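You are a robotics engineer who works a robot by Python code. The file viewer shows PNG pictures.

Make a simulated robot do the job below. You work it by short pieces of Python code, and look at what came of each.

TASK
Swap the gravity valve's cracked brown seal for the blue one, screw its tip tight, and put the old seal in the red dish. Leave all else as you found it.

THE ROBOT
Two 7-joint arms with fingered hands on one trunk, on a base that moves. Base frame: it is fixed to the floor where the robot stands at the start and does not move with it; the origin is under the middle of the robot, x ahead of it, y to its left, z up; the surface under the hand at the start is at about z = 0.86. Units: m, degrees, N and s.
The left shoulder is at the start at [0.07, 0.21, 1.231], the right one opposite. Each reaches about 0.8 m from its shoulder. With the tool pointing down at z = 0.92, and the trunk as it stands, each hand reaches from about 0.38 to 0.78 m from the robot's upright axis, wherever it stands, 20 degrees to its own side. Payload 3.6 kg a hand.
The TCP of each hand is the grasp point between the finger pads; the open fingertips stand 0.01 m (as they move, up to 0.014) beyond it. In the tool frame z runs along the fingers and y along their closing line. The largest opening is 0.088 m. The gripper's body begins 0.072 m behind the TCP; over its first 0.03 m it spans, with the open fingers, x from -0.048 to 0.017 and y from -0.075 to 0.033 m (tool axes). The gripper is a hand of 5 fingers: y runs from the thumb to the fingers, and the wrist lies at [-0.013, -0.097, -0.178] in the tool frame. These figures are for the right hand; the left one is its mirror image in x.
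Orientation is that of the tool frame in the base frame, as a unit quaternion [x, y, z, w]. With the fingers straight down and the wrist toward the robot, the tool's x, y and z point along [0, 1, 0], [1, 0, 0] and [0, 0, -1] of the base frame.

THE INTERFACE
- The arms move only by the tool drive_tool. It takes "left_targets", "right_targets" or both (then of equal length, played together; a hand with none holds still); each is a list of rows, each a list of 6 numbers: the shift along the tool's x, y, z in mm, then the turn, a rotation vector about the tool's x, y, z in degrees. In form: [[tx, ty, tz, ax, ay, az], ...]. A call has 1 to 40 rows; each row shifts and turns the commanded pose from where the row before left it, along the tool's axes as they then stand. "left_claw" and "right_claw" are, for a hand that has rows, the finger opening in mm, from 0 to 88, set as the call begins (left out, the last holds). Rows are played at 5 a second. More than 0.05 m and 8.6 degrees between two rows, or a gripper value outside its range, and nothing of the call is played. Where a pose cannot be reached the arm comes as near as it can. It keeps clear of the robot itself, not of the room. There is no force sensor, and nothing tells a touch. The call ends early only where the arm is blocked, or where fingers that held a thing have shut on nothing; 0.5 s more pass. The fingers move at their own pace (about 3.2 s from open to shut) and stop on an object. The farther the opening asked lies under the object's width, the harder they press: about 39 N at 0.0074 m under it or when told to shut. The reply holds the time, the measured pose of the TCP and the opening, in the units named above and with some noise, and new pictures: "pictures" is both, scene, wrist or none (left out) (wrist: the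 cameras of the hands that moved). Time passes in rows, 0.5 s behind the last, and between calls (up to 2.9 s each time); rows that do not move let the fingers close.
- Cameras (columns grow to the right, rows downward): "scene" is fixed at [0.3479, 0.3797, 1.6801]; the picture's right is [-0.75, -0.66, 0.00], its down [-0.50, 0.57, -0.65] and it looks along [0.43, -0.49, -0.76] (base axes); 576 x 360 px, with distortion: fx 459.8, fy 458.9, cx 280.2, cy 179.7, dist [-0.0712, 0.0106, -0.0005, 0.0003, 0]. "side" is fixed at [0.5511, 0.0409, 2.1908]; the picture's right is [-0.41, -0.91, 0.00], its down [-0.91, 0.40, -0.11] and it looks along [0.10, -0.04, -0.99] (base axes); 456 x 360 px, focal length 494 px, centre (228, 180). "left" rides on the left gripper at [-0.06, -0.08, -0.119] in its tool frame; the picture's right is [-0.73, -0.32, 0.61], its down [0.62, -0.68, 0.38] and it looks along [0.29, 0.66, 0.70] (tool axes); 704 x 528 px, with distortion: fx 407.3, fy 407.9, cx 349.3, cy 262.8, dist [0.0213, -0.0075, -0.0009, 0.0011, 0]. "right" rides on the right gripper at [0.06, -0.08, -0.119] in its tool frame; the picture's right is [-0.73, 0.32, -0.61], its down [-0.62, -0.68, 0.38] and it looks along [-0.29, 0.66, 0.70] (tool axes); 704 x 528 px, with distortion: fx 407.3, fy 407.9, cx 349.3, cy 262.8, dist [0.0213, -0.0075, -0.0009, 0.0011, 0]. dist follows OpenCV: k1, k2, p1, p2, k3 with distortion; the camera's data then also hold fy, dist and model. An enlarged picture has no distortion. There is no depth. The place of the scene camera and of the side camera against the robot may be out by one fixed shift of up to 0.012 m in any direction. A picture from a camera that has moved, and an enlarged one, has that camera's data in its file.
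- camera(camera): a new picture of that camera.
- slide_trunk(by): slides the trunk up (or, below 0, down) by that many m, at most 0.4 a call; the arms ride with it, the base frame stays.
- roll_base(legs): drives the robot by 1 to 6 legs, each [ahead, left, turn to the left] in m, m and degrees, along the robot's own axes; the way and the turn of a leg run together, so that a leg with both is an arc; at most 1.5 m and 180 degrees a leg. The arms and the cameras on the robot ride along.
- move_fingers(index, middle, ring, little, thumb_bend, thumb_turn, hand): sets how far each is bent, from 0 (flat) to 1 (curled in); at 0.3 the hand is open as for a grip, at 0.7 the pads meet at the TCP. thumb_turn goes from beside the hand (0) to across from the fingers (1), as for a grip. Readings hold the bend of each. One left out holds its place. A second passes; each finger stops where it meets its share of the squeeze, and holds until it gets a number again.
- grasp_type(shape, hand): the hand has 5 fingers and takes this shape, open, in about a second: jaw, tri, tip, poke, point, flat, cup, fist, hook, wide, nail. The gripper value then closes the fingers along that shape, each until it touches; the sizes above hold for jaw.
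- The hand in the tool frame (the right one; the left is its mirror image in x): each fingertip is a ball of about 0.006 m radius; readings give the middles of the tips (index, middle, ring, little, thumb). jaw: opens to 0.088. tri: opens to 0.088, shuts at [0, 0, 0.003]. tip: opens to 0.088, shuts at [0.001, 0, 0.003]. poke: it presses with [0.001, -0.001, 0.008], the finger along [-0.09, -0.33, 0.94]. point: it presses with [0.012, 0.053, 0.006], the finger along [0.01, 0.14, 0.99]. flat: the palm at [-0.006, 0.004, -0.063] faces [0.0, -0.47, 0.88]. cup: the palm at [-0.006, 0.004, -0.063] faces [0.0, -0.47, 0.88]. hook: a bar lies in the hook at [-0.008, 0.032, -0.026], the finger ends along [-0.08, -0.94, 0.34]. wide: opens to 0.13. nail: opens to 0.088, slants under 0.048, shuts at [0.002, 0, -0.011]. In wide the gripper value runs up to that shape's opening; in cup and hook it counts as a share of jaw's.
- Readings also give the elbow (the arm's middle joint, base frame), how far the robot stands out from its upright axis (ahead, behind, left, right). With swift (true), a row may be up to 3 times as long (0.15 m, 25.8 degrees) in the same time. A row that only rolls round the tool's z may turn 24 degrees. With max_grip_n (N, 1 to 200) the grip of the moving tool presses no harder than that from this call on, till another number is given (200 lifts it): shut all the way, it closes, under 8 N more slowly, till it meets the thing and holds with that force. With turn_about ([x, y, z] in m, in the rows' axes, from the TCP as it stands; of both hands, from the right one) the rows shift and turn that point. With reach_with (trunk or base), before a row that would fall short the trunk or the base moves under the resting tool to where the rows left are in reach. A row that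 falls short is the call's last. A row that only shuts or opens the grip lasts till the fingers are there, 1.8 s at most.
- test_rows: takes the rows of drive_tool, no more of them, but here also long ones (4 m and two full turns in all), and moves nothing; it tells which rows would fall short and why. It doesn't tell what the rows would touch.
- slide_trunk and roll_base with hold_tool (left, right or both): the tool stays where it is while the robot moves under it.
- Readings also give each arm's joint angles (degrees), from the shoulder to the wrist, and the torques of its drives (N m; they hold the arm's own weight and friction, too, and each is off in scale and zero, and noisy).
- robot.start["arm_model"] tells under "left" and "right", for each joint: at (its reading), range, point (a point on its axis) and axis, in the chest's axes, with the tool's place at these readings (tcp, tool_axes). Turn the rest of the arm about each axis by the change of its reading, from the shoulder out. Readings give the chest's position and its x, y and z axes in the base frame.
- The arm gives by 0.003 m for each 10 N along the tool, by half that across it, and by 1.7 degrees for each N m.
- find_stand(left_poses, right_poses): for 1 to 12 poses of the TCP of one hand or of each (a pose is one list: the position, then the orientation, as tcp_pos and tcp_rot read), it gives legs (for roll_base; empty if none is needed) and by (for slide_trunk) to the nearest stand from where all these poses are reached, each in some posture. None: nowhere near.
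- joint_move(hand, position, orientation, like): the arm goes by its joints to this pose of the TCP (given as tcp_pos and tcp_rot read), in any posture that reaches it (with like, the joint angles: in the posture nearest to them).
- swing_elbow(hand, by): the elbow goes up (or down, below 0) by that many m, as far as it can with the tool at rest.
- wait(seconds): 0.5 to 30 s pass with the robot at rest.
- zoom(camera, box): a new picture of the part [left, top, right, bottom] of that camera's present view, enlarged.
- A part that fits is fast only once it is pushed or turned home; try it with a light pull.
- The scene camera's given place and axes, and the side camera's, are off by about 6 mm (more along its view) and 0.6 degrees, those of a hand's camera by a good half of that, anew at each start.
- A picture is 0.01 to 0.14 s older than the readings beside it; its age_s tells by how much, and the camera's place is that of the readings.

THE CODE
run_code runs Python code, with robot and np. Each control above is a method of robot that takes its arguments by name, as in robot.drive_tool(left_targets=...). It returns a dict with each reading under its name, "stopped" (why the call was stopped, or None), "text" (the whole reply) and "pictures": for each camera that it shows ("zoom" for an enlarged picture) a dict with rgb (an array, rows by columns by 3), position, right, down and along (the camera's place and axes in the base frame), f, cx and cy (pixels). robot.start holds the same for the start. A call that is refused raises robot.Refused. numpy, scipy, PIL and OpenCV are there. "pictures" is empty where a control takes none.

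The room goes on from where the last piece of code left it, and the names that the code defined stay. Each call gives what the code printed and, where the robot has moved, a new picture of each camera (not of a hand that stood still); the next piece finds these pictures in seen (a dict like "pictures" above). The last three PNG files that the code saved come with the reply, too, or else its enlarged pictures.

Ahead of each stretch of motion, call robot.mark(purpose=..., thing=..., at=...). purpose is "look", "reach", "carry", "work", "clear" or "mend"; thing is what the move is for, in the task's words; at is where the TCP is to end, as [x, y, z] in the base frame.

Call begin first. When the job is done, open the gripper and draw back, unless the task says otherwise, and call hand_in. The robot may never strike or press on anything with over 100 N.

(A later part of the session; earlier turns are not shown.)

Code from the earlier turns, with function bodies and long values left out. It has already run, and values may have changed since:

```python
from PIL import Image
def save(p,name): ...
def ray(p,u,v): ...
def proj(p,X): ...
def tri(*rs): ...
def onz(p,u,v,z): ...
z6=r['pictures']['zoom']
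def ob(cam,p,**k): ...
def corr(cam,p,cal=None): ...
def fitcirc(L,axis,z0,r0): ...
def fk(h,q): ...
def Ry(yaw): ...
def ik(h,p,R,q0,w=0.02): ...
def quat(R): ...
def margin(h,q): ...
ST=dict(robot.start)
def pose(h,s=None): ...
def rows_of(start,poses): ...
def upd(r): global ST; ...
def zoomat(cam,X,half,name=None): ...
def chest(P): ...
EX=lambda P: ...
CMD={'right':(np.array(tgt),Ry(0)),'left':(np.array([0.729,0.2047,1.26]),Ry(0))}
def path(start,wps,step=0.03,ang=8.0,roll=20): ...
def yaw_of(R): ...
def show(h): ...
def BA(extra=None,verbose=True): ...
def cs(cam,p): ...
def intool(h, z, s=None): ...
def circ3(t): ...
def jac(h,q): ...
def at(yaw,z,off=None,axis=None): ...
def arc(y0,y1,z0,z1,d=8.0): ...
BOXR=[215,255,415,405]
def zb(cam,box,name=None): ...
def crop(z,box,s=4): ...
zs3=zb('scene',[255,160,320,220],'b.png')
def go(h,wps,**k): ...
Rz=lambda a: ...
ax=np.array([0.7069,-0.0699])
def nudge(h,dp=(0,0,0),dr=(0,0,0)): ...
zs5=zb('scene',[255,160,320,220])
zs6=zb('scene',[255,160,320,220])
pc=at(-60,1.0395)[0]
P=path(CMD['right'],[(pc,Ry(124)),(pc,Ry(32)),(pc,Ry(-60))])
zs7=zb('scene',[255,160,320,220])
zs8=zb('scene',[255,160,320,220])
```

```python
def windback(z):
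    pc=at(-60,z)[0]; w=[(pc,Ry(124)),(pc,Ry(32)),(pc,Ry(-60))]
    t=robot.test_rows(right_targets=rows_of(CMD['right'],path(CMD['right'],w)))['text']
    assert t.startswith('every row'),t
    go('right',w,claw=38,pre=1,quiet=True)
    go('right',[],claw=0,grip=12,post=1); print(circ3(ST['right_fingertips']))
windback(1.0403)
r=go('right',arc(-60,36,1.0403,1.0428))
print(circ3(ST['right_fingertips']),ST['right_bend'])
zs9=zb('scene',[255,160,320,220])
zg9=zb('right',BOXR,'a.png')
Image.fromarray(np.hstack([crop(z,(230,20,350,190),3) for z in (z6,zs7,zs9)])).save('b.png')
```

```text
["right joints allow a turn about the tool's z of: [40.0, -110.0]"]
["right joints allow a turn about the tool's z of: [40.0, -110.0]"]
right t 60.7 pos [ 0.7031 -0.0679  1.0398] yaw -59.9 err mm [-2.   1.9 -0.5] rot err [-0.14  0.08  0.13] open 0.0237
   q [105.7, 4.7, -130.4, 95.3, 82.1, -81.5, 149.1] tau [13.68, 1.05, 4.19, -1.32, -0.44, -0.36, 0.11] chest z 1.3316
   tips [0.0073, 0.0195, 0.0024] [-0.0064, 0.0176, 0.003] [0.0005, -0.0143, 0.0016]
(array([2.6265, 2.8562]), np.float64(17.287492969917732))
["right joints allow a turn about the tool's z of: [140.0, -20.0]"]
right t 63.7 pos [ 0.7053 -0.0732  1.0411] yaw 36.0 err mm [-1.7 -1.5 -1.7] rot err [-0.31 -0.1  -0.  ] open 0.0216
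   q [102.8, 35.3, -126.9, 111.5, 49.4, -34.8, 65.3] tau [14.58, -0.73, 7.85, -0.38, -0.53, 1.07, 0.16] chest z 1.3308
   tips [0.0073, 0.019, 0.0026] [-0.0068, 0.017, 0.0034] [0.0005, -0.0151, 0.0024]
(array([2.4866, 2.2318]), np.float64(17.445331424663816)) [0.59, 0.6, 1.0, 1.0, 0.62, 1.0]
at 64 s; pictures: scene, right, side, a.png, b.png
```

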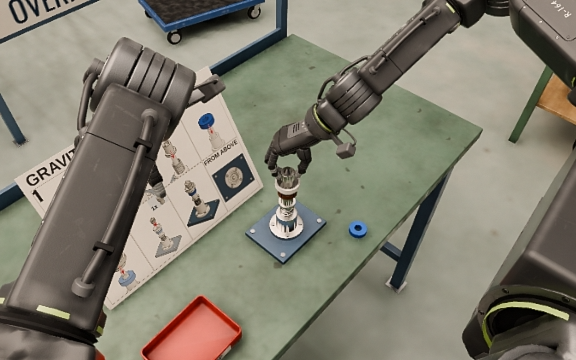

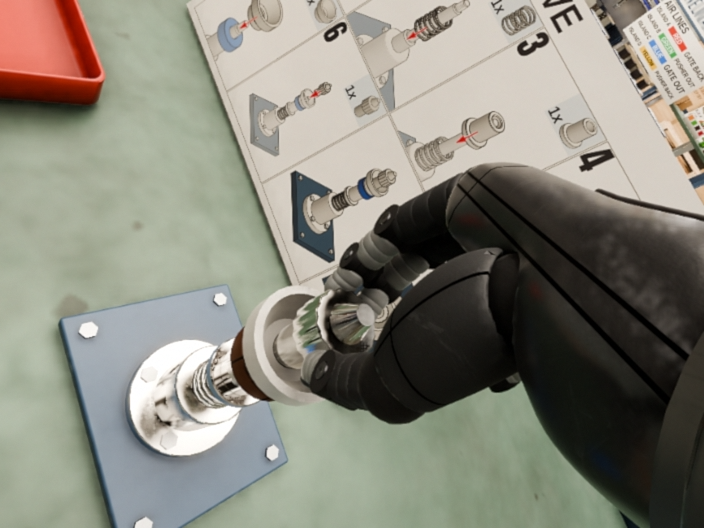

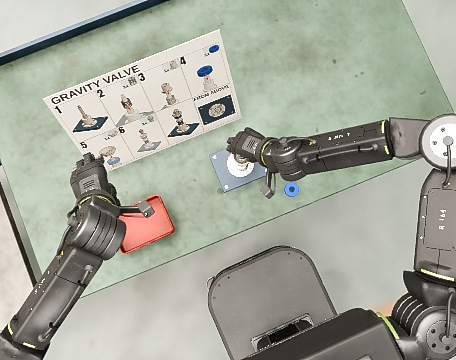

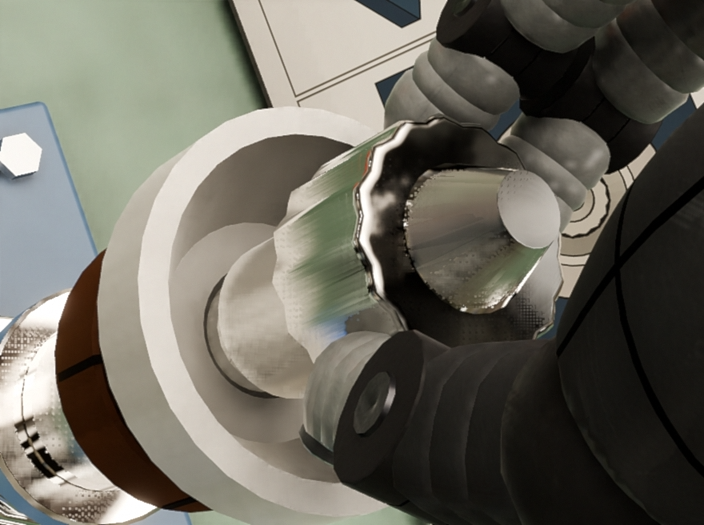

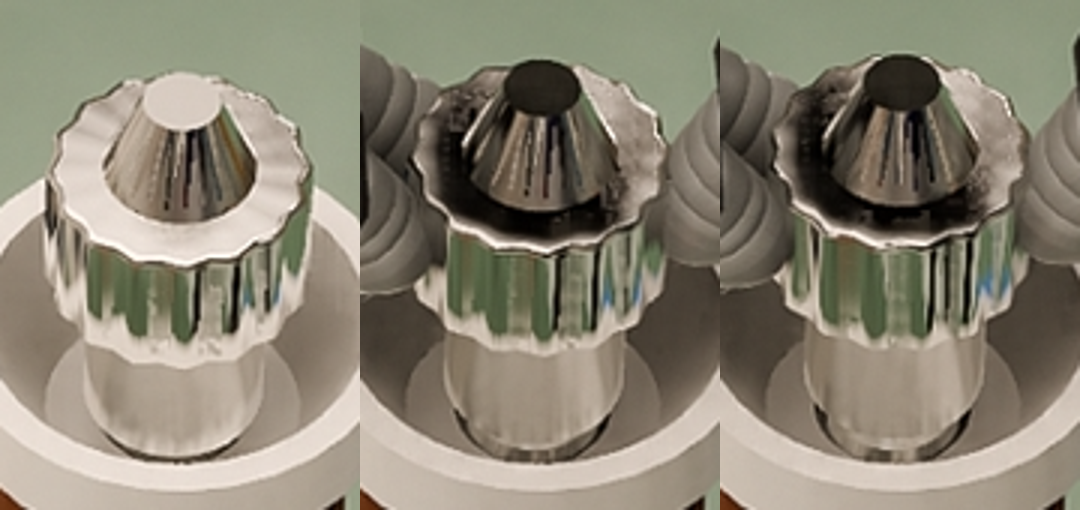

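```python
r=go('right',arc(36,132,1.0428,1.0443))
print(circ3(ST['right_fingertips']),ST['right_bend'])
zs10=zb('scene',[255,160,320,220])
zg10=zb('right',BOXR,'a.png')
Image.fromarray(np.hstack([crop(z,(230,20,350,190),3) for z in (zs8,zs9,zs10)])).save('b.png')
```

```text
["right joints allow a turn about the tool's z of: [60.0, -20.0]"]
right t 66.6 pos [ 0.7092 -0.0708  1.0412] yaw 131.8 err mm [ 0.5 -1.2 -3.1] rot err [ 0.27 -0.39 -0.16] open 0.0218
   q [85.3, 24.7, -103.3, 69.4, 129.5, -74.9, -97.5] tau [16.27, -1.65, 7.23, 1.17, 1.46, -0.27, 0.11] chest z 1.3322
   tips [0.0059, 0.0175, 0.0035] [-0.0068, 0.017, 0.0034] [-0.0001, -0.0151, 0.0014]
(array([0.1621, 1.7039]), np.float64(16.805960247660067)) [0.59, 0.6, 1.0, 1.0, 0.62, 1.0]
at 67 s; pictures: scene, right, side, a.png, b.png
```

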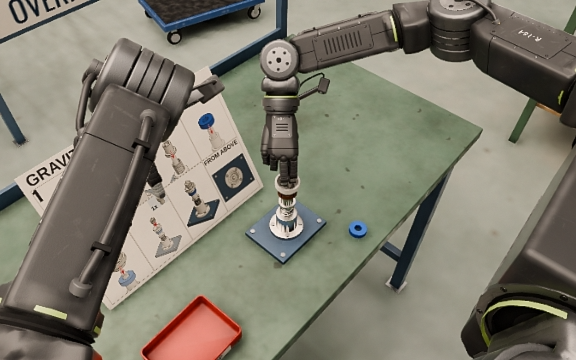

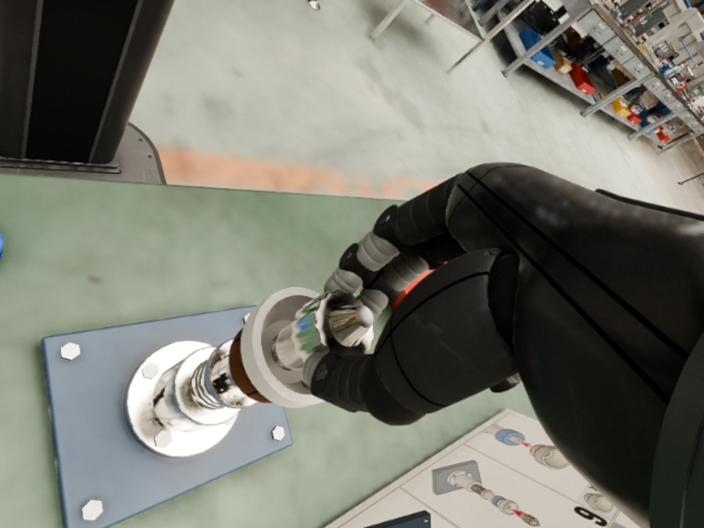

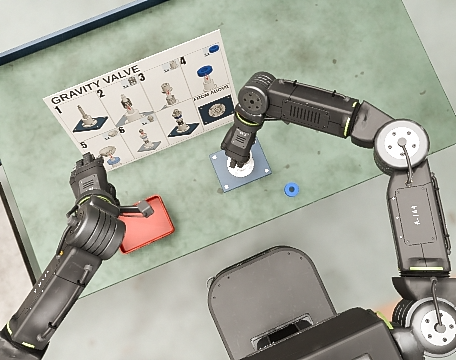

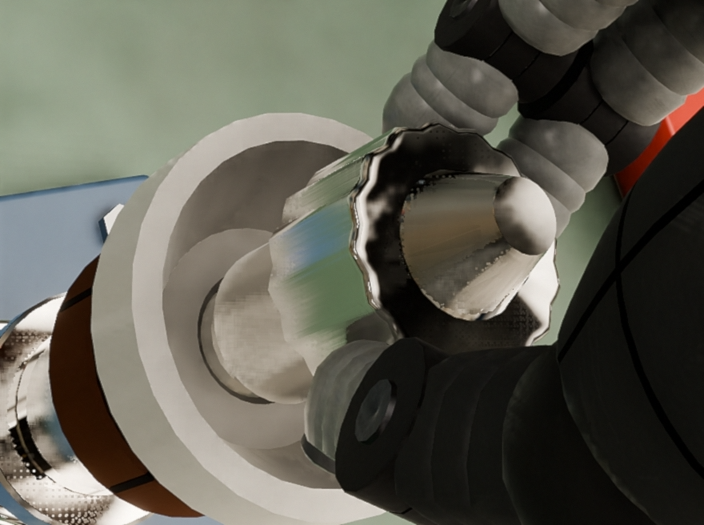

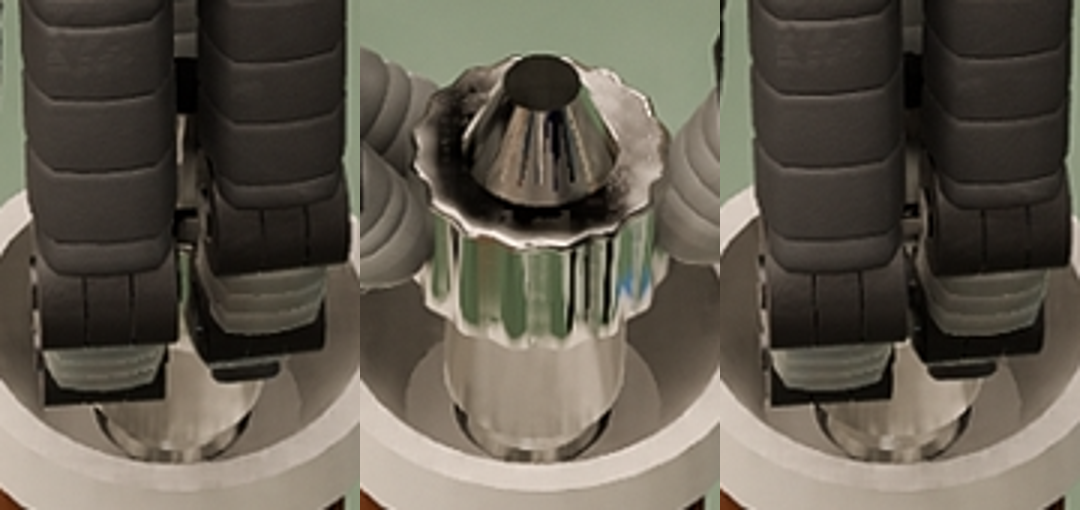

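```python
windback(1.0412)
r=go('right',arc(-60,36,1.0412,1.0437))
print(circ3(ST['right_fingertips']),ST['right_bend'])
zs11=zb('scene',[255,160,320,220])
zg11=zb('right',BOXR,'a.png')
Image.fromarray(np.hstack([crop(z,(230,20,350,190),3) for z in (z6,zs9,zs11)])).save('b.png')
```

```text
["right joints allow a turn about the tool's z of: [40.0, -110.0]"]
["right joints allow a turn about the tool's z of: [40.0, -110.0]"]
right t 72.7 pos [ 0.702  -0.0679  1.0404] yaw -59.9 err mm [-3.1  1.9 -0.8] rot err [-0.28  0.16  0.13] open 0.0237
   q [106.7, 3.9, -131.7, 95.3, 83.6, -80.4, 149.1] tau [13.93, 1.58, 4.06, -1.34, -0.41, -0.41, 0.09] chest z 1.3311
   tips [0.0073, 0.0204, 0.0023] [-0.0074, 0.018, 0.003] [-0.0001, -0.0136, 0.0027]
(array([2.4902, 3.6416]), np.float64(17.43502526598402))
["right joints allow a turn about the tool's z of: [140.0, -20.0]"]
right t 75.7 pos [ 0.706  -0.0735  1.0414] yaw 36.3 err mm [-1.  -1.8 -2.3] rot err [-0.15 -0.05  0.25] open 0.0213
   q [103.0, 35.3, -127.3, 111.6, 49.0, -34.4, 65.7] tau [14.35, -1.22, 7.92, 0.25, -0.39, 1.3, 0.19] chest z 1.3292
   tips [0.0074, 0.0191, 0.003] [-0.0077, 0.0173, 0.0025] [-0.0001, -0.0136, 0.0027]
(array([1.6367, 3.2118]), np.float64(16.90123384447064)) [0.58, 0.6, 1.0, 1.0, 0.62, 1.0]
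at 76 s; pictures: scene, right, side, a.png, b.png
```

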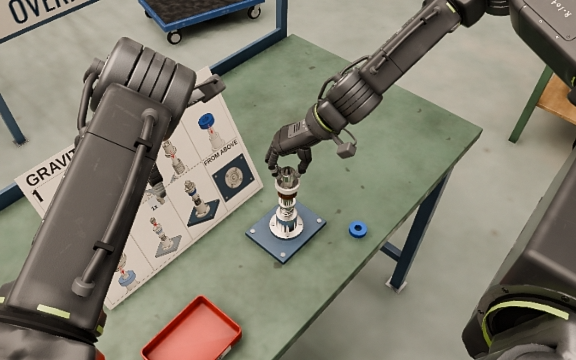

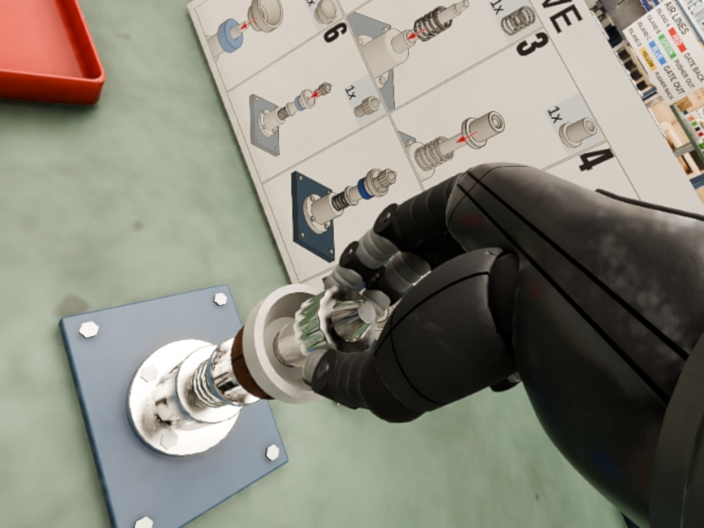

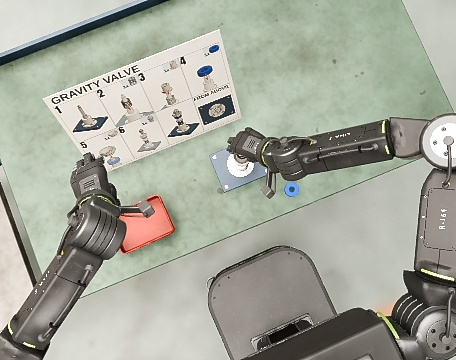

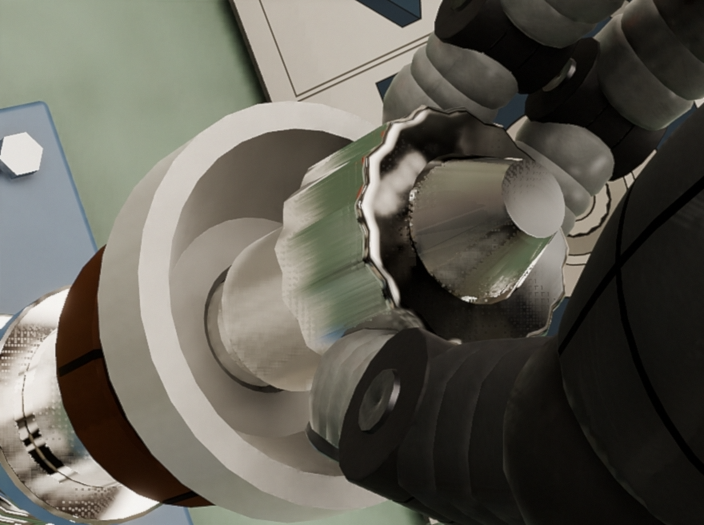

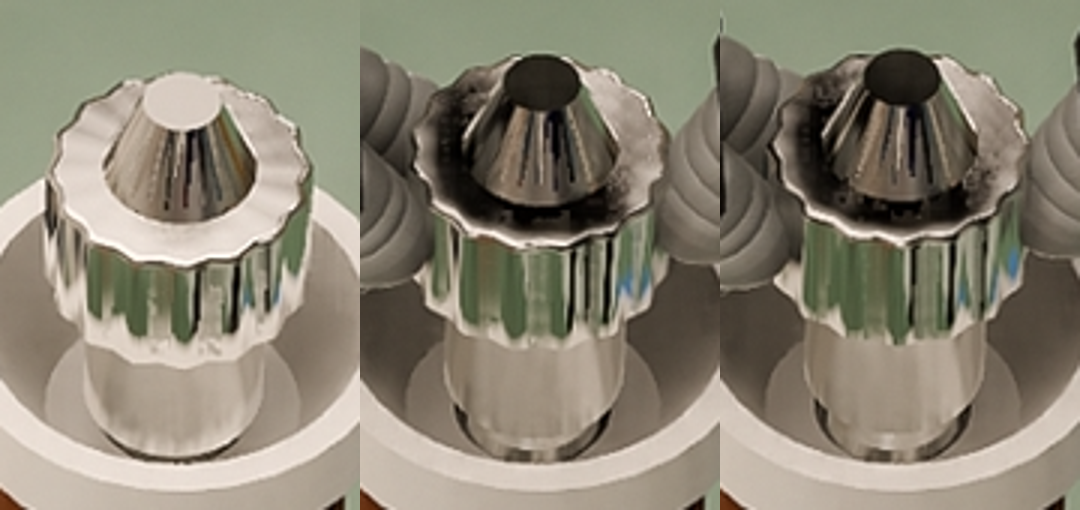

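```python
print(ST['robot x, y, heading'],ST['left_tcp_pos'],ST['chest position'])
nudge('right',(-1.0,0,0))
r=go('right',arc(36,132,1.0437,1.0452))
print(circ3(ST['right_fingertips']),ST['right_bend'])
zs12=zb('scene',[255,160,320,220])
zg12=zb('right',BOXR,'a.png')
Image.fromarray(np.hstack([crop(z,(230,20,350,190),3) for z in (zs10,zs11,zs12)])).save('b.png')
```

```text
[0.2014, 0.0028, -0.3] [0.7284, 0.2034, 1.2606] [0.2023, -0.0005, 1.3292]
["right joints allow a turn about the tool's z of: [60.0, -20.0]"]
right t 78.6 pos [ 0.7108 -0.0698  1.0425] yaw 131.7 err mm [ 2.1 -0.2 -2.7] rot err [-0.17 -0.19 -0.27] open 0.0211
   q [84.9, 24.3, -102.9, 68.6, 129.0, -75.4, -97.5] tau [15.68, -1.28, 7.23, 1.05, 1.4, -0.27, 0.11] chest z 1.3338
   tips [0.0067, 0.0191, 0.0034] [-0.0072, 0.0165, 0.003] [0.0001, -0.0155, 0.0019]
(array([2.7185, 1.93  ]), np.float64(17.625588118261874)) [0.59, 0.6, 1.0, 1.0, 0.62, 1.0]
at 79 s; pictures: scene, right, side, a.png, b.png
```

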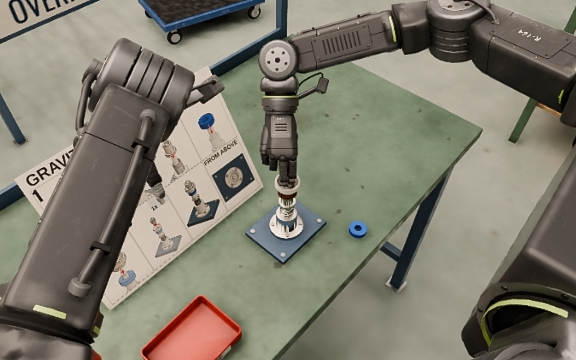

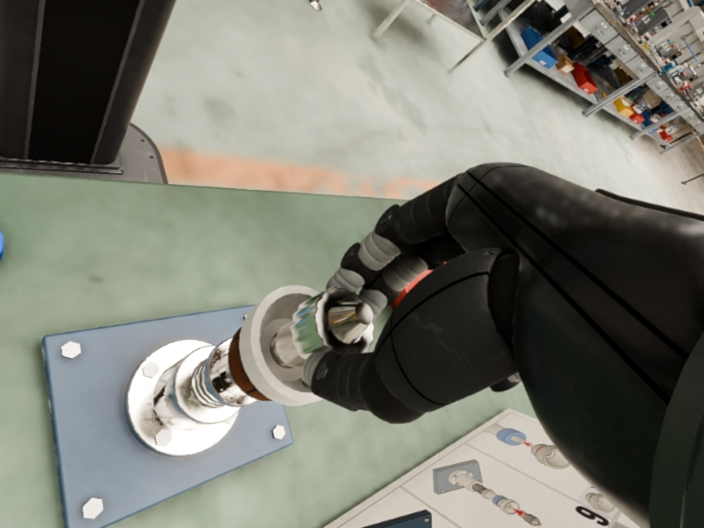

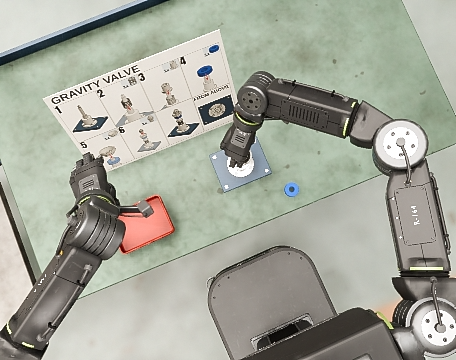

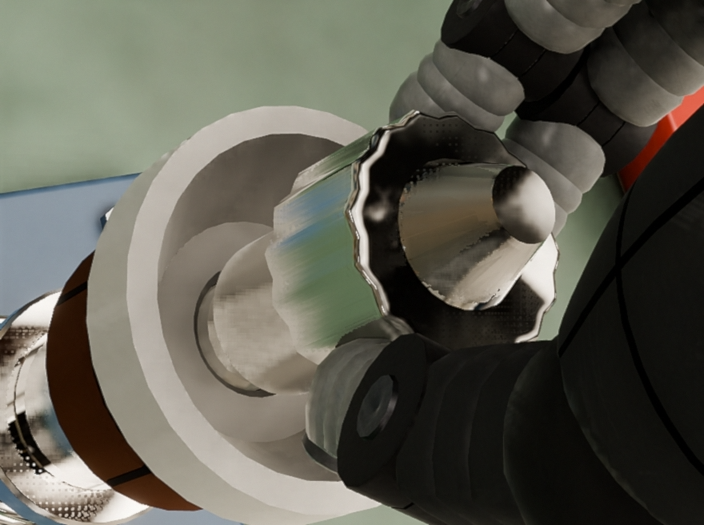

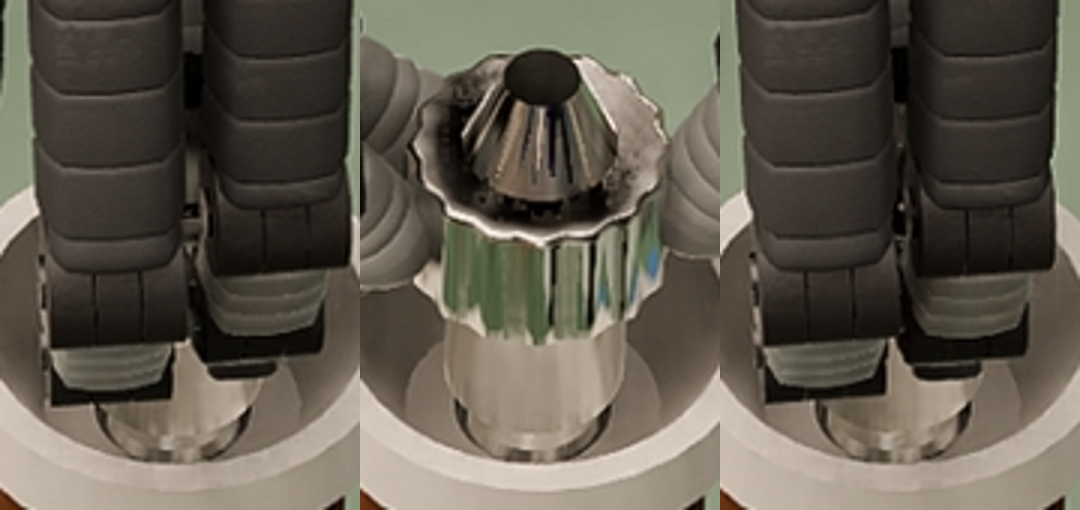

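```python
def windback(z,dp=(-0.8,0.4,0)):
    nudge('right',dp)
    pc=at(-56,z)[0]; w=[(pc,Ry(124)),(pc,Ry(24)),(pc,Ry(-56))]
    t=robot.test_rows(right_targets=rows_of(CMD['right'],path(CMD['right'],w)))['text']
    assert t.startswith('every row'),t
    go('right',w,claw=38,pre=1)
    go('right',[],claw=0,grip=12,post=1); print(circ3(ST['right_fingertips']))
windback(1.042,(-2,1.7,-0.6))
r=go('right',arc(-56,36,1.042,1.0445))
print(circ3(ST['right_fingertips']),ST['right_bend'])
zs13=zb('scene',[255,160,320,220])
zg13=zb('right',BOXR,'a.png')
Image.fromarray(np.hstack([crop(z,(230,20,350,190),3) for z in (z6,zs11,zs13)])).save('b.png')
```

```text
["right joints allow a turn about the tool's z of: [40.0, -100.0]"]
right t 82.4 pos [ 0.706  -0.071   1.0408] yaw -56.2 err mm [ 0.9 -1.1 -1.2] rot err [ 0.14 -0.08 -0.17] open 0.0376
   q [105.4, 6.8, -129.5, 97.1, 78.7, -81.2, 146.9] tau [13.51, 0.72, 3.83, -1.29, -0.31, -0.37, 0.06] chest z 1.3318
   tips [0.008, 0.0251, 0.004] [-0.0071, 0.0255, 0.0048] [0.0001, -0.0259, 0.0015]
["right joints allow a turn about the tool's z of: [40.0, -100.0]"]
right t 84.1 pos [ 0.7064 -0.0712  1.0406] yaw -56.2 err mm [ 1.3 -1.3 -1.4] rot err [ 0.03 -0.11 -0.17] open 0.0192
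   q [105.4, 6.6, -129.5, 97.0, 78.8, -81.3, 146.7] tau [13.35, 0.87, 4.67, -0.53, -0.19, -0.11, 0.08] chest z 1.3318
   tips [0.0068, 0.0153, 0.0038] [-0.0076, 0.0138, 0.0028] [-0.0003, -0.0178, 0.0012]
(array([ 1.2   , -0.8103]), np.float64(17.055812397988152))
["right joints allow a turn about the tool's z of: [130.0, -10.0]"]
right t 87.1 pos [ 0.7065 -0.0703  1.0413] yaw 36.1 err mm [-0.5  1.4 -3.2] rot err [-0.46  0.11  0.1 ] open 0.0189
   q [102.7, 35.2, -126.7, 111.0, 50.3, -34.6, 64.4] tau [14.25, 1.66, 5.84, -1.25, -0.44, -0.06, -0.05] chest z 1.3305
   tips [0.0068, 0.0153, 0.0038] [-0.0065, 0.0147, 0.0028] [-0.0003, -0.0178, 0.0012]
(array([ 0.86  , -0.7373]), np.float64(17.102050894051573)) [0.61, 0.62, 1.0, 1.0, 0.59, 1.0]
at 87 s; pictures: scene, right, side, a.png, b.png
```

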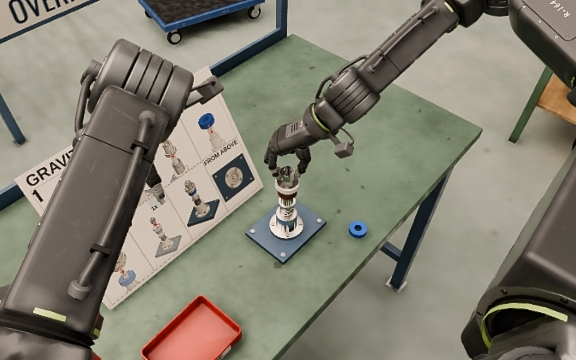

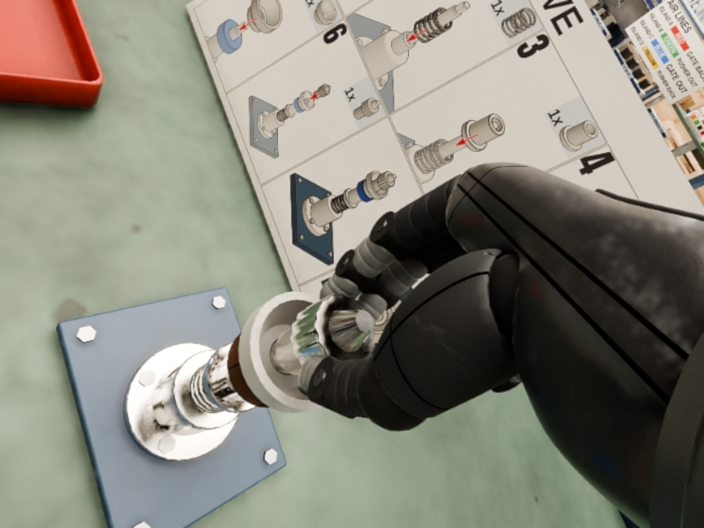

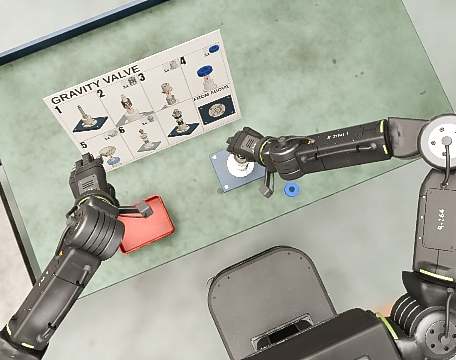

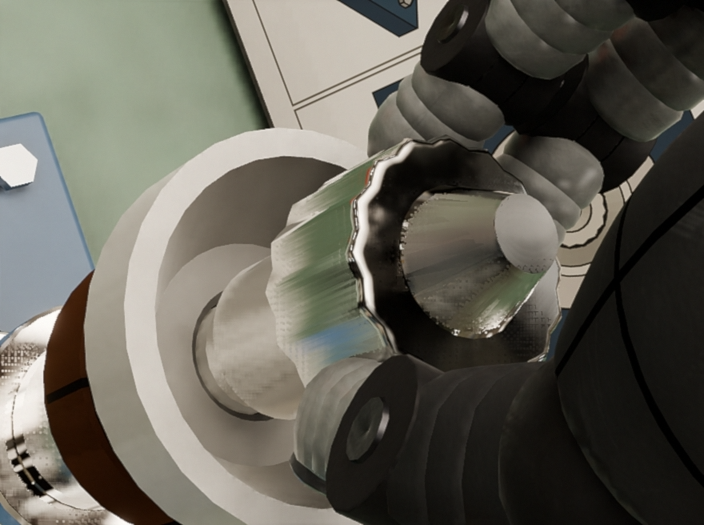

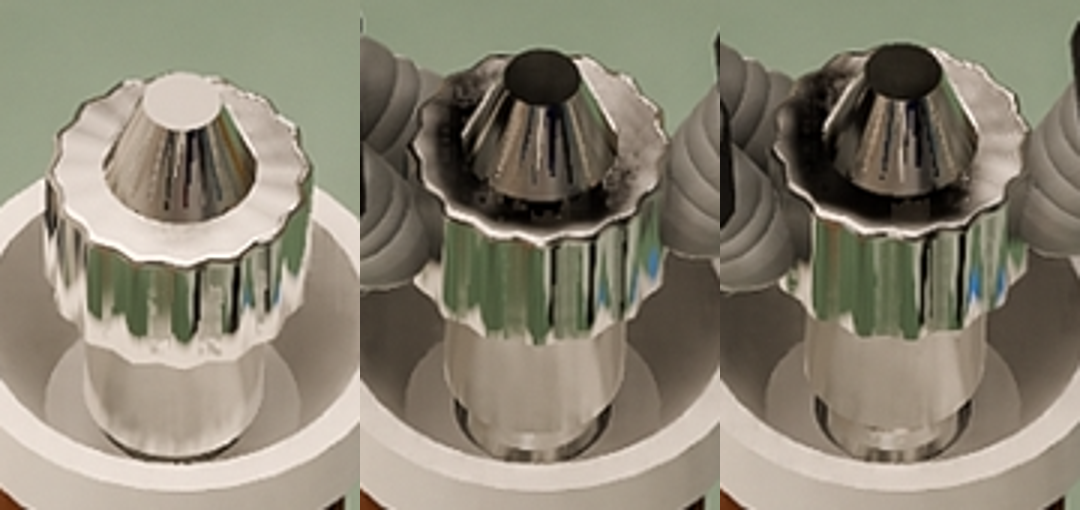

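```python
nudge('right',(0.7,-0.8,-0.3))
r=go('right',arc(36,132,1.0445,1.046))
print(circ3(ST['right_fingertips']),ST['right_bend'])
zs14=zb('scene',[255,160,320,220])
zg14=zb('right',BOXR,'a.png')
Image.fromarray(np.hstack([crop(z,(230,20,350,190),3) for z in (zs12,zs13,zs14)])).save('b.png')
```

```text
["right joints allow a turn about the tool's z of: [60.0, -20.0]"]
right t 89.9 pos [ 0.7078 -0.0694  1.0426] yaw 131.7 err mm [-0.9  0.2 -3.4] rot err [ 0.19 -0.17 -0.27] open 0.019
   q [85.9, 24.5, -104.0, 69.1, 130.5, -75.2, -97.7] tau [17.36, 1.03, 6.53, -1.33, 0.3, 0.26, -0.01] chest z 1.3286
   tips [0.0068, 0.0152, 0.004] [-0.0072, 0.015, 0.0044] [0.0002, -0.0168, 0.0022]
(array([ 0.0169, -0.0816]), np.float64(16.7193963251927)) [0.61, 0.62, 1.0, 1.0, 0.59, 1.0]
at 90 s; pictures: scene, right, side, a.png, b.png
```

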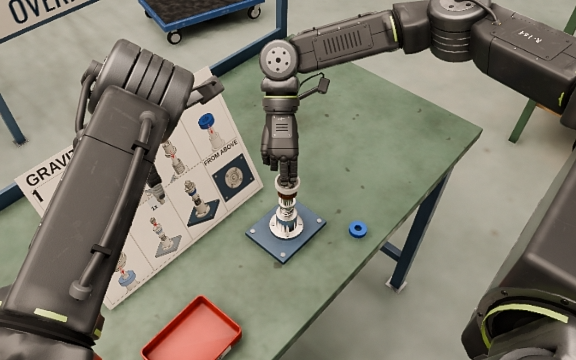

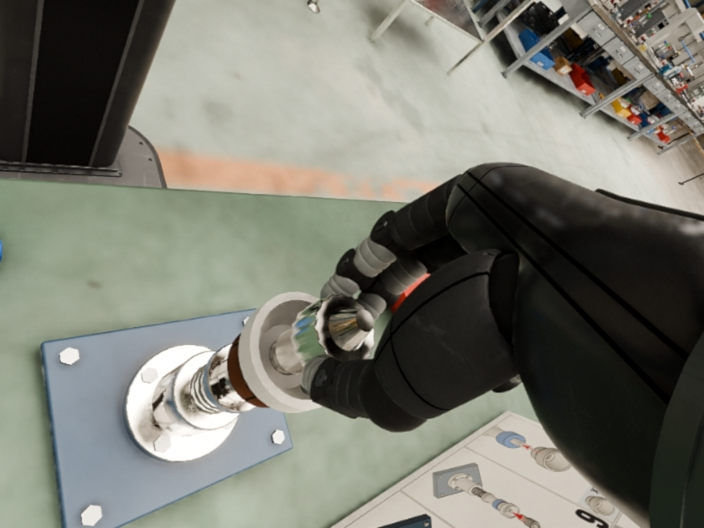

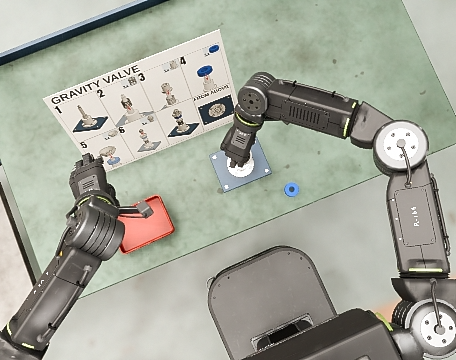

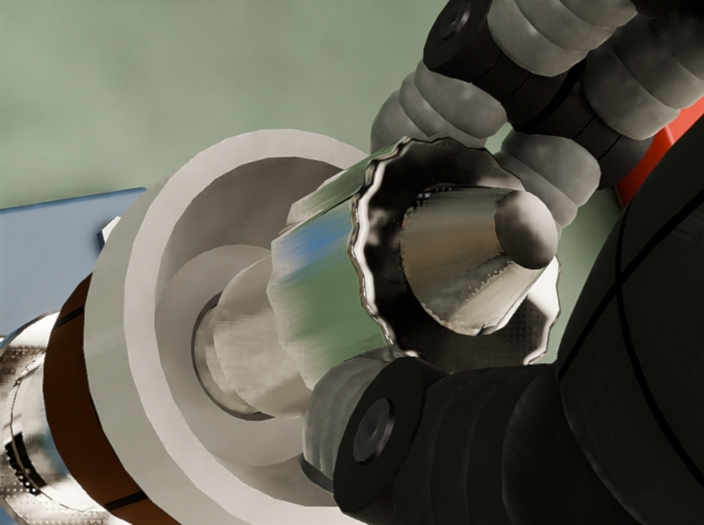

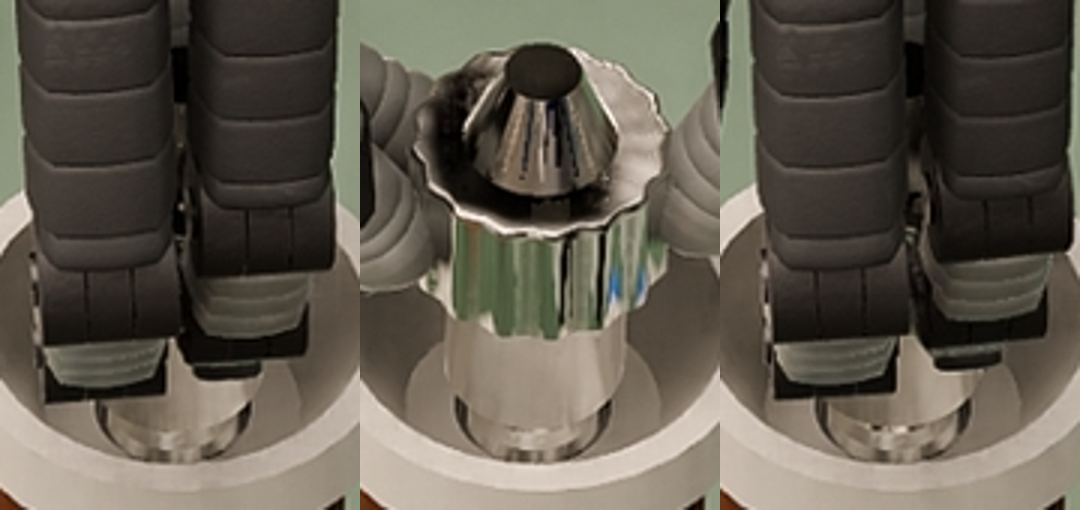

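```python
windback(1.043,(0,0,-1.2))
r=go('right',arc(-56,36,1.043,1.0455))
print(circ3(ST['right_fingertips']),ST['right_bend'])
zs15=zb('scene',[255,160,320,220])
zg15=zb('right',BOXR,'a.png')
Image.fromarray(np.hstack([crop(z,(230,20,350,190),3) for z in (z6,zs13,zs15)])).save('b.png')
```

```text
["right joints allow a turn about the tool's z of: [40.0, -100.0]"]
right t 94.0 pos [ 0.7059 -0.0695  1.0432] yaw -56.0 err mm [0.8 0.4 0.2] rot err [-0.12 -0.4  -0.03] open 0.0391
   q [106.3, 6.3, -130.0, 97.5, 79.4, -80.8, 147.0] tau [13.38, 0.77, 3.77, -1.42, -0.3, -0.36, 0.05] chest z 1.3293
   tips [0.0069, 0.0252, 0.003] [-0.007, 0.025, 0.003] [0.0004, -0.0256, 0.0026]
["right joints allow a turn about the tool's z of: [40.0, -100.0]"]
right t 95.9 pos [ 0.7056 -0.0708  1.043 ] yaw -55.8 err mm [ 0.5 -0.9  0. ] rot err [-0.19 -0.18  0.19] open 0.022
   q [106.3, 6.1, -130.1, 97.4, 79.6, -80.8, 146.9] tau [12.96, 0.11, 4.95, -1.04, -0.18, -0.08, 0.03] chest z 1.3301
   tips [0.0084, 0.0178, 0.0033] [-0.0076, 0.0168, 0.0037] [-0.0001, -0.017, 0.0018]
(array([1.4145, 1.0682]), np.float64(18.131518034413087))
["right joints allow a turn about the tool's z of: [130.0, -10.0]"]
right t 98.9 pos [ 0.7072 -0.071   1.0457] yaw 35.9 err mm [0.2 0.7 0.2] rot err [-0.36  0.05 -0.1 ] open 0.0213
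   q [102.7, 35.4, -126.2, 111.3, 50.2, -35.2, 64.5] tau [15.06, 0.89, 7.56, -1.2, -0.64, 0.45, 0.03] chest z 1.3305
   tips [0.008, 0.0156, 0.0031] [-0.0082, 0.0147, 0.0023] [-0.0001, -0.017, 0.0018]
(array([0.7362, 0.0985]), np.float64(17.11895710799031)) [0.61, 0.62, 1.0, 1.0, 0.59, 1.0]
at 99 s; pictures: scene, right, side, a.png, b.png
```

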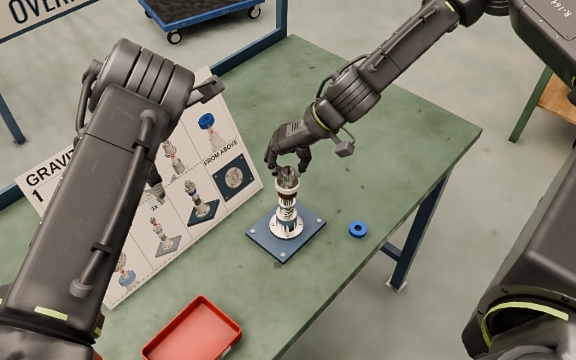

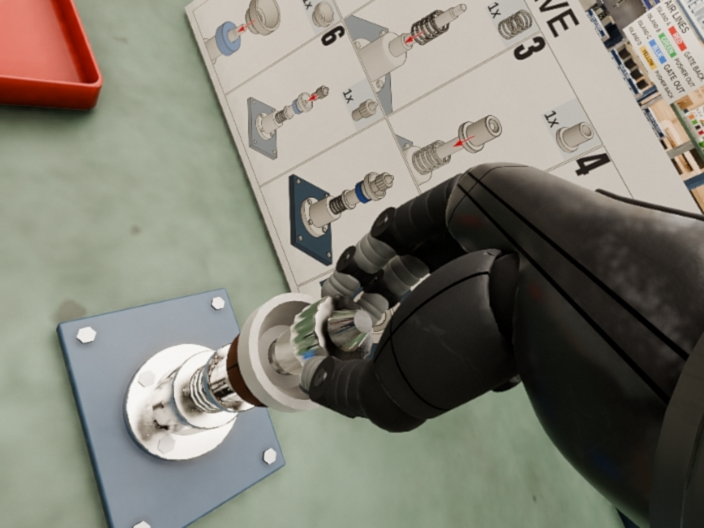

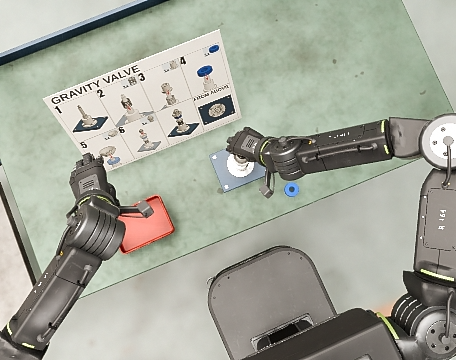

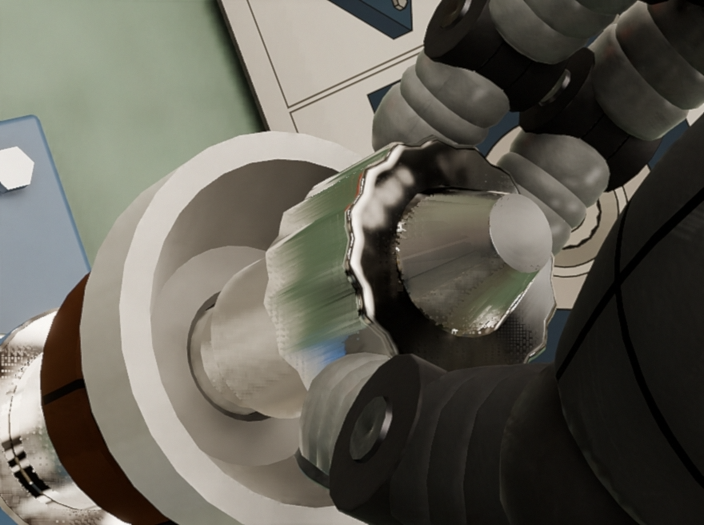

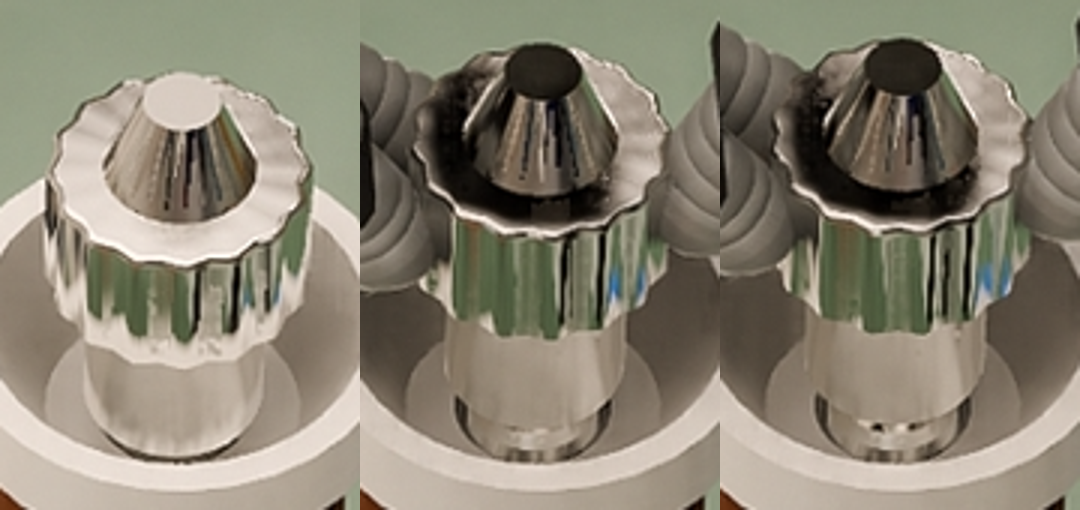

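```python
r=go('right',arc(36,132,1.0455,1.047))
print(circ3(ST['right_fingertips']),ST['right_bend'])
zs16=zb('scene',[255,160,320,220])
zg16=zb('right',BOXR,'a.png')
Image.fromarray(np.hstack([crop(z,(230,20,350,190),3) for z in (zs14,zs15,zs16)])).save('b.png')
```

```text
["right joints allow a turn about the tool's z of: [60.0, -20.0]"]
right t 101.9 pos [ 0.7081 -0.0705  1.045 ] yaw 131.9 err mm [-0.6 -0.9 -2. ] rot err [ 0.07  0.15 -0.06] open 0.02
   q [86.6, 24.3, -104.3, 69.1, 131.2, -75.7, -97.7] tau [16.27, 0.43, 6.62, -0.46, 0.67, -0.15, 0.05] chest z 1.3277
   tips [0.0073, 0.0171, 0.0025] [-0.0062, 0.0152, 0.0035] [-0.0001, -0.017, 0.0018]
(array([2.7912, 0.2255]), np.float64(17.46646565198916)) [0.6, 0.61, 1.0, 1.0, 0.6, 1.0]
at 102 s; pictures: scene, right, side, a.png, b.png
```

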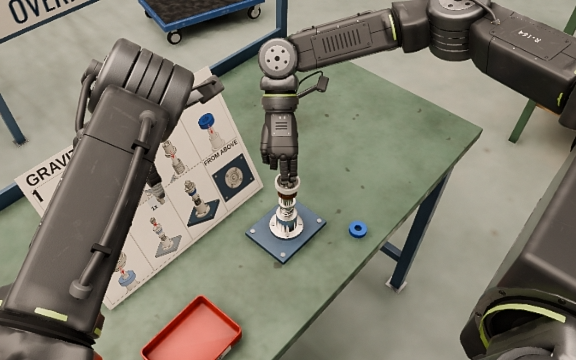

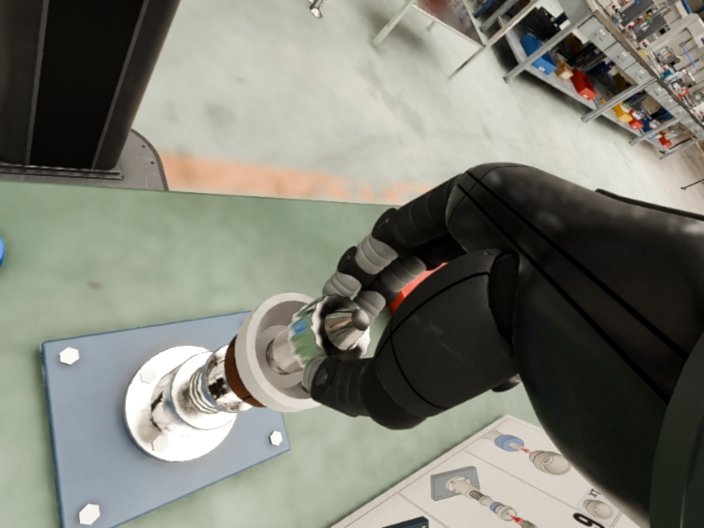

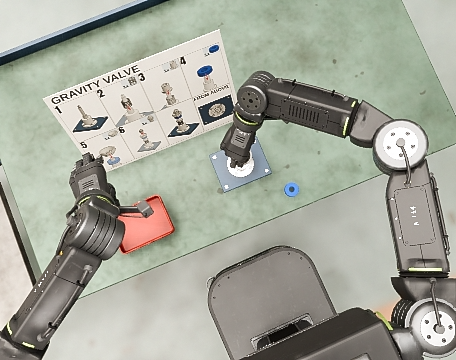

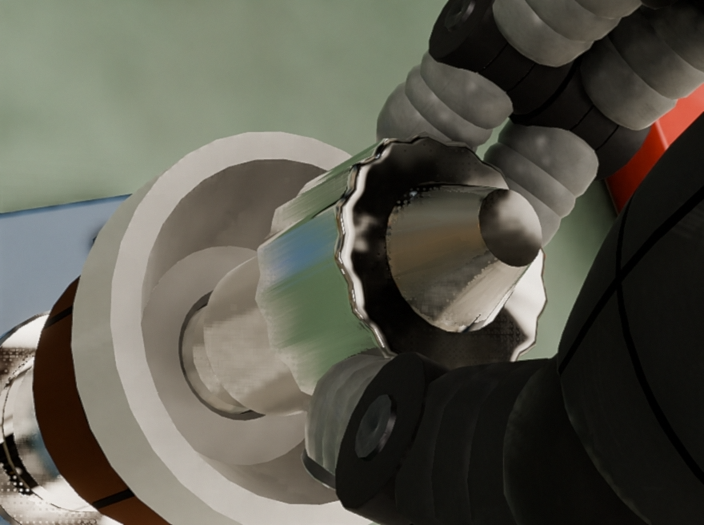

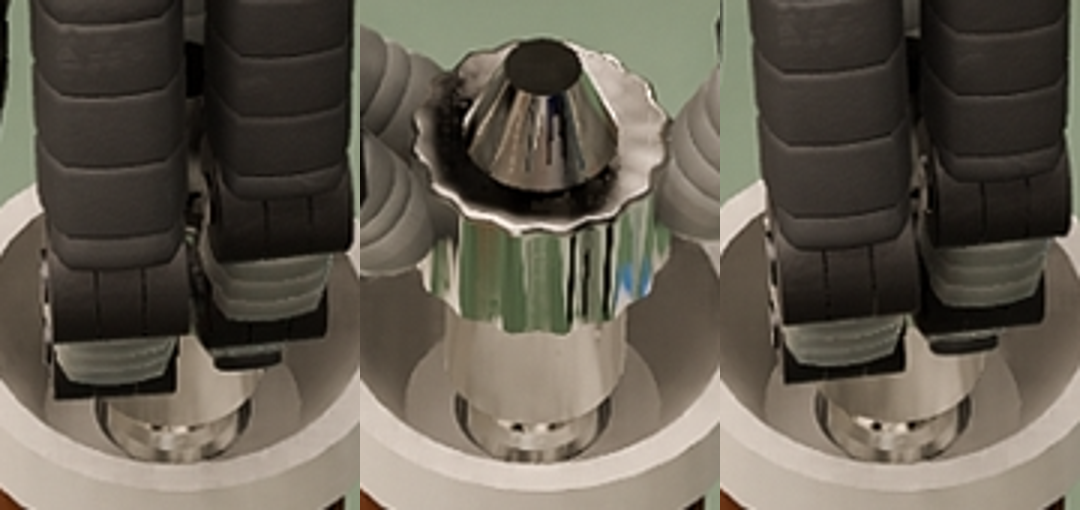

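```python
windback(1.0433,(0.2,0,-0.2))
r=go('right',arc(-56,36,1.0433,1.0458))
print(circ3(ST['right_fingertips']),ST['right_bend'])
zs17=zb('scene',[255,160,320,220])
zg17=zb('right',BOXR,'a.png')
Image.fromarray(np.hstack([crop(z,(230,20,350,190),3) for z in (z6,zs15,zs17)])).save('b.png')
```

```text
["right joints allow a turn about the tool's z of: [40.0, -100.0]"]
right t 106.0 pos [ 0.7037 -0.0706  1.0441] yaw -55.9 err mm [-1.4 -0.7  0.8] rot err [ 0.07 -0.22  0.08] open 0.0378
   q [106.0, 6.6, -129.6, 97.8, 79.0, -81.1, 147.0] tau [13.49, 0.86, 3.81, -1.47, -0.3, -0.28, 0.06] chest z 1.3308
   tips [0.0065, 0.025, 0.0031] [-0.0069, 0.0256, 0.0041] [-0.0001, -0.0265, 0.0022]
["right joints allow a turn about the tool's z of: [40.0, -100.0]"]
right t 107.7 pos [ 0.7038 -0.0704  1.0438] yaw -55.8 err mm [-1.3 -0.5  0.5] rot err [-0.11 -0.03  0.19] open 0.02
   q [106.0, 6.5, -129.7, 97.6, 79.2, -81.1, 146.9] tau [13.52, 0.04, 4.96, -0.85, -0.24, -0.06, 0.07] chest z 1.331
   tips [0.0077, 0.0175, 0.0027] [-0.0074, 0.0152, 0.0027] [-0.0006, -0.0159, 0.0017]
(array([2.478 , 1.0664]), np.float64(17.24333871845076))
["right joints allow a turn about the tool's z of: [140.0, -10.0]"]
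right t 110.7 pos [ 0.7068 -0.0733  1.0455] yaw 36.0 err mm [-0.2 -1.6 -0.3] rot err [-0.   -0.26 -0.  ] open 0.0191
   q [102.7, 35.8, -126.3, 111.6, 49.8, -35.0, 64.7] tau [14.69, 0.46, 6.88, -0.15, -0.35, 0.6, 0.08] chest z 1.3308
   tips [0.0077, 0.0175, 0.0027] [-0.0083, 0.0152, 0.0035] [-0.0006, -0.0159, 0.0017]
(array([1.8755, 1.2161]), np.float64(17.29420773711627)) [0.6, 0.62, 1.0, 1.0, 0.6, 1.0]
at 111 s; pictures: scene, right, side, a.png, b.png
```

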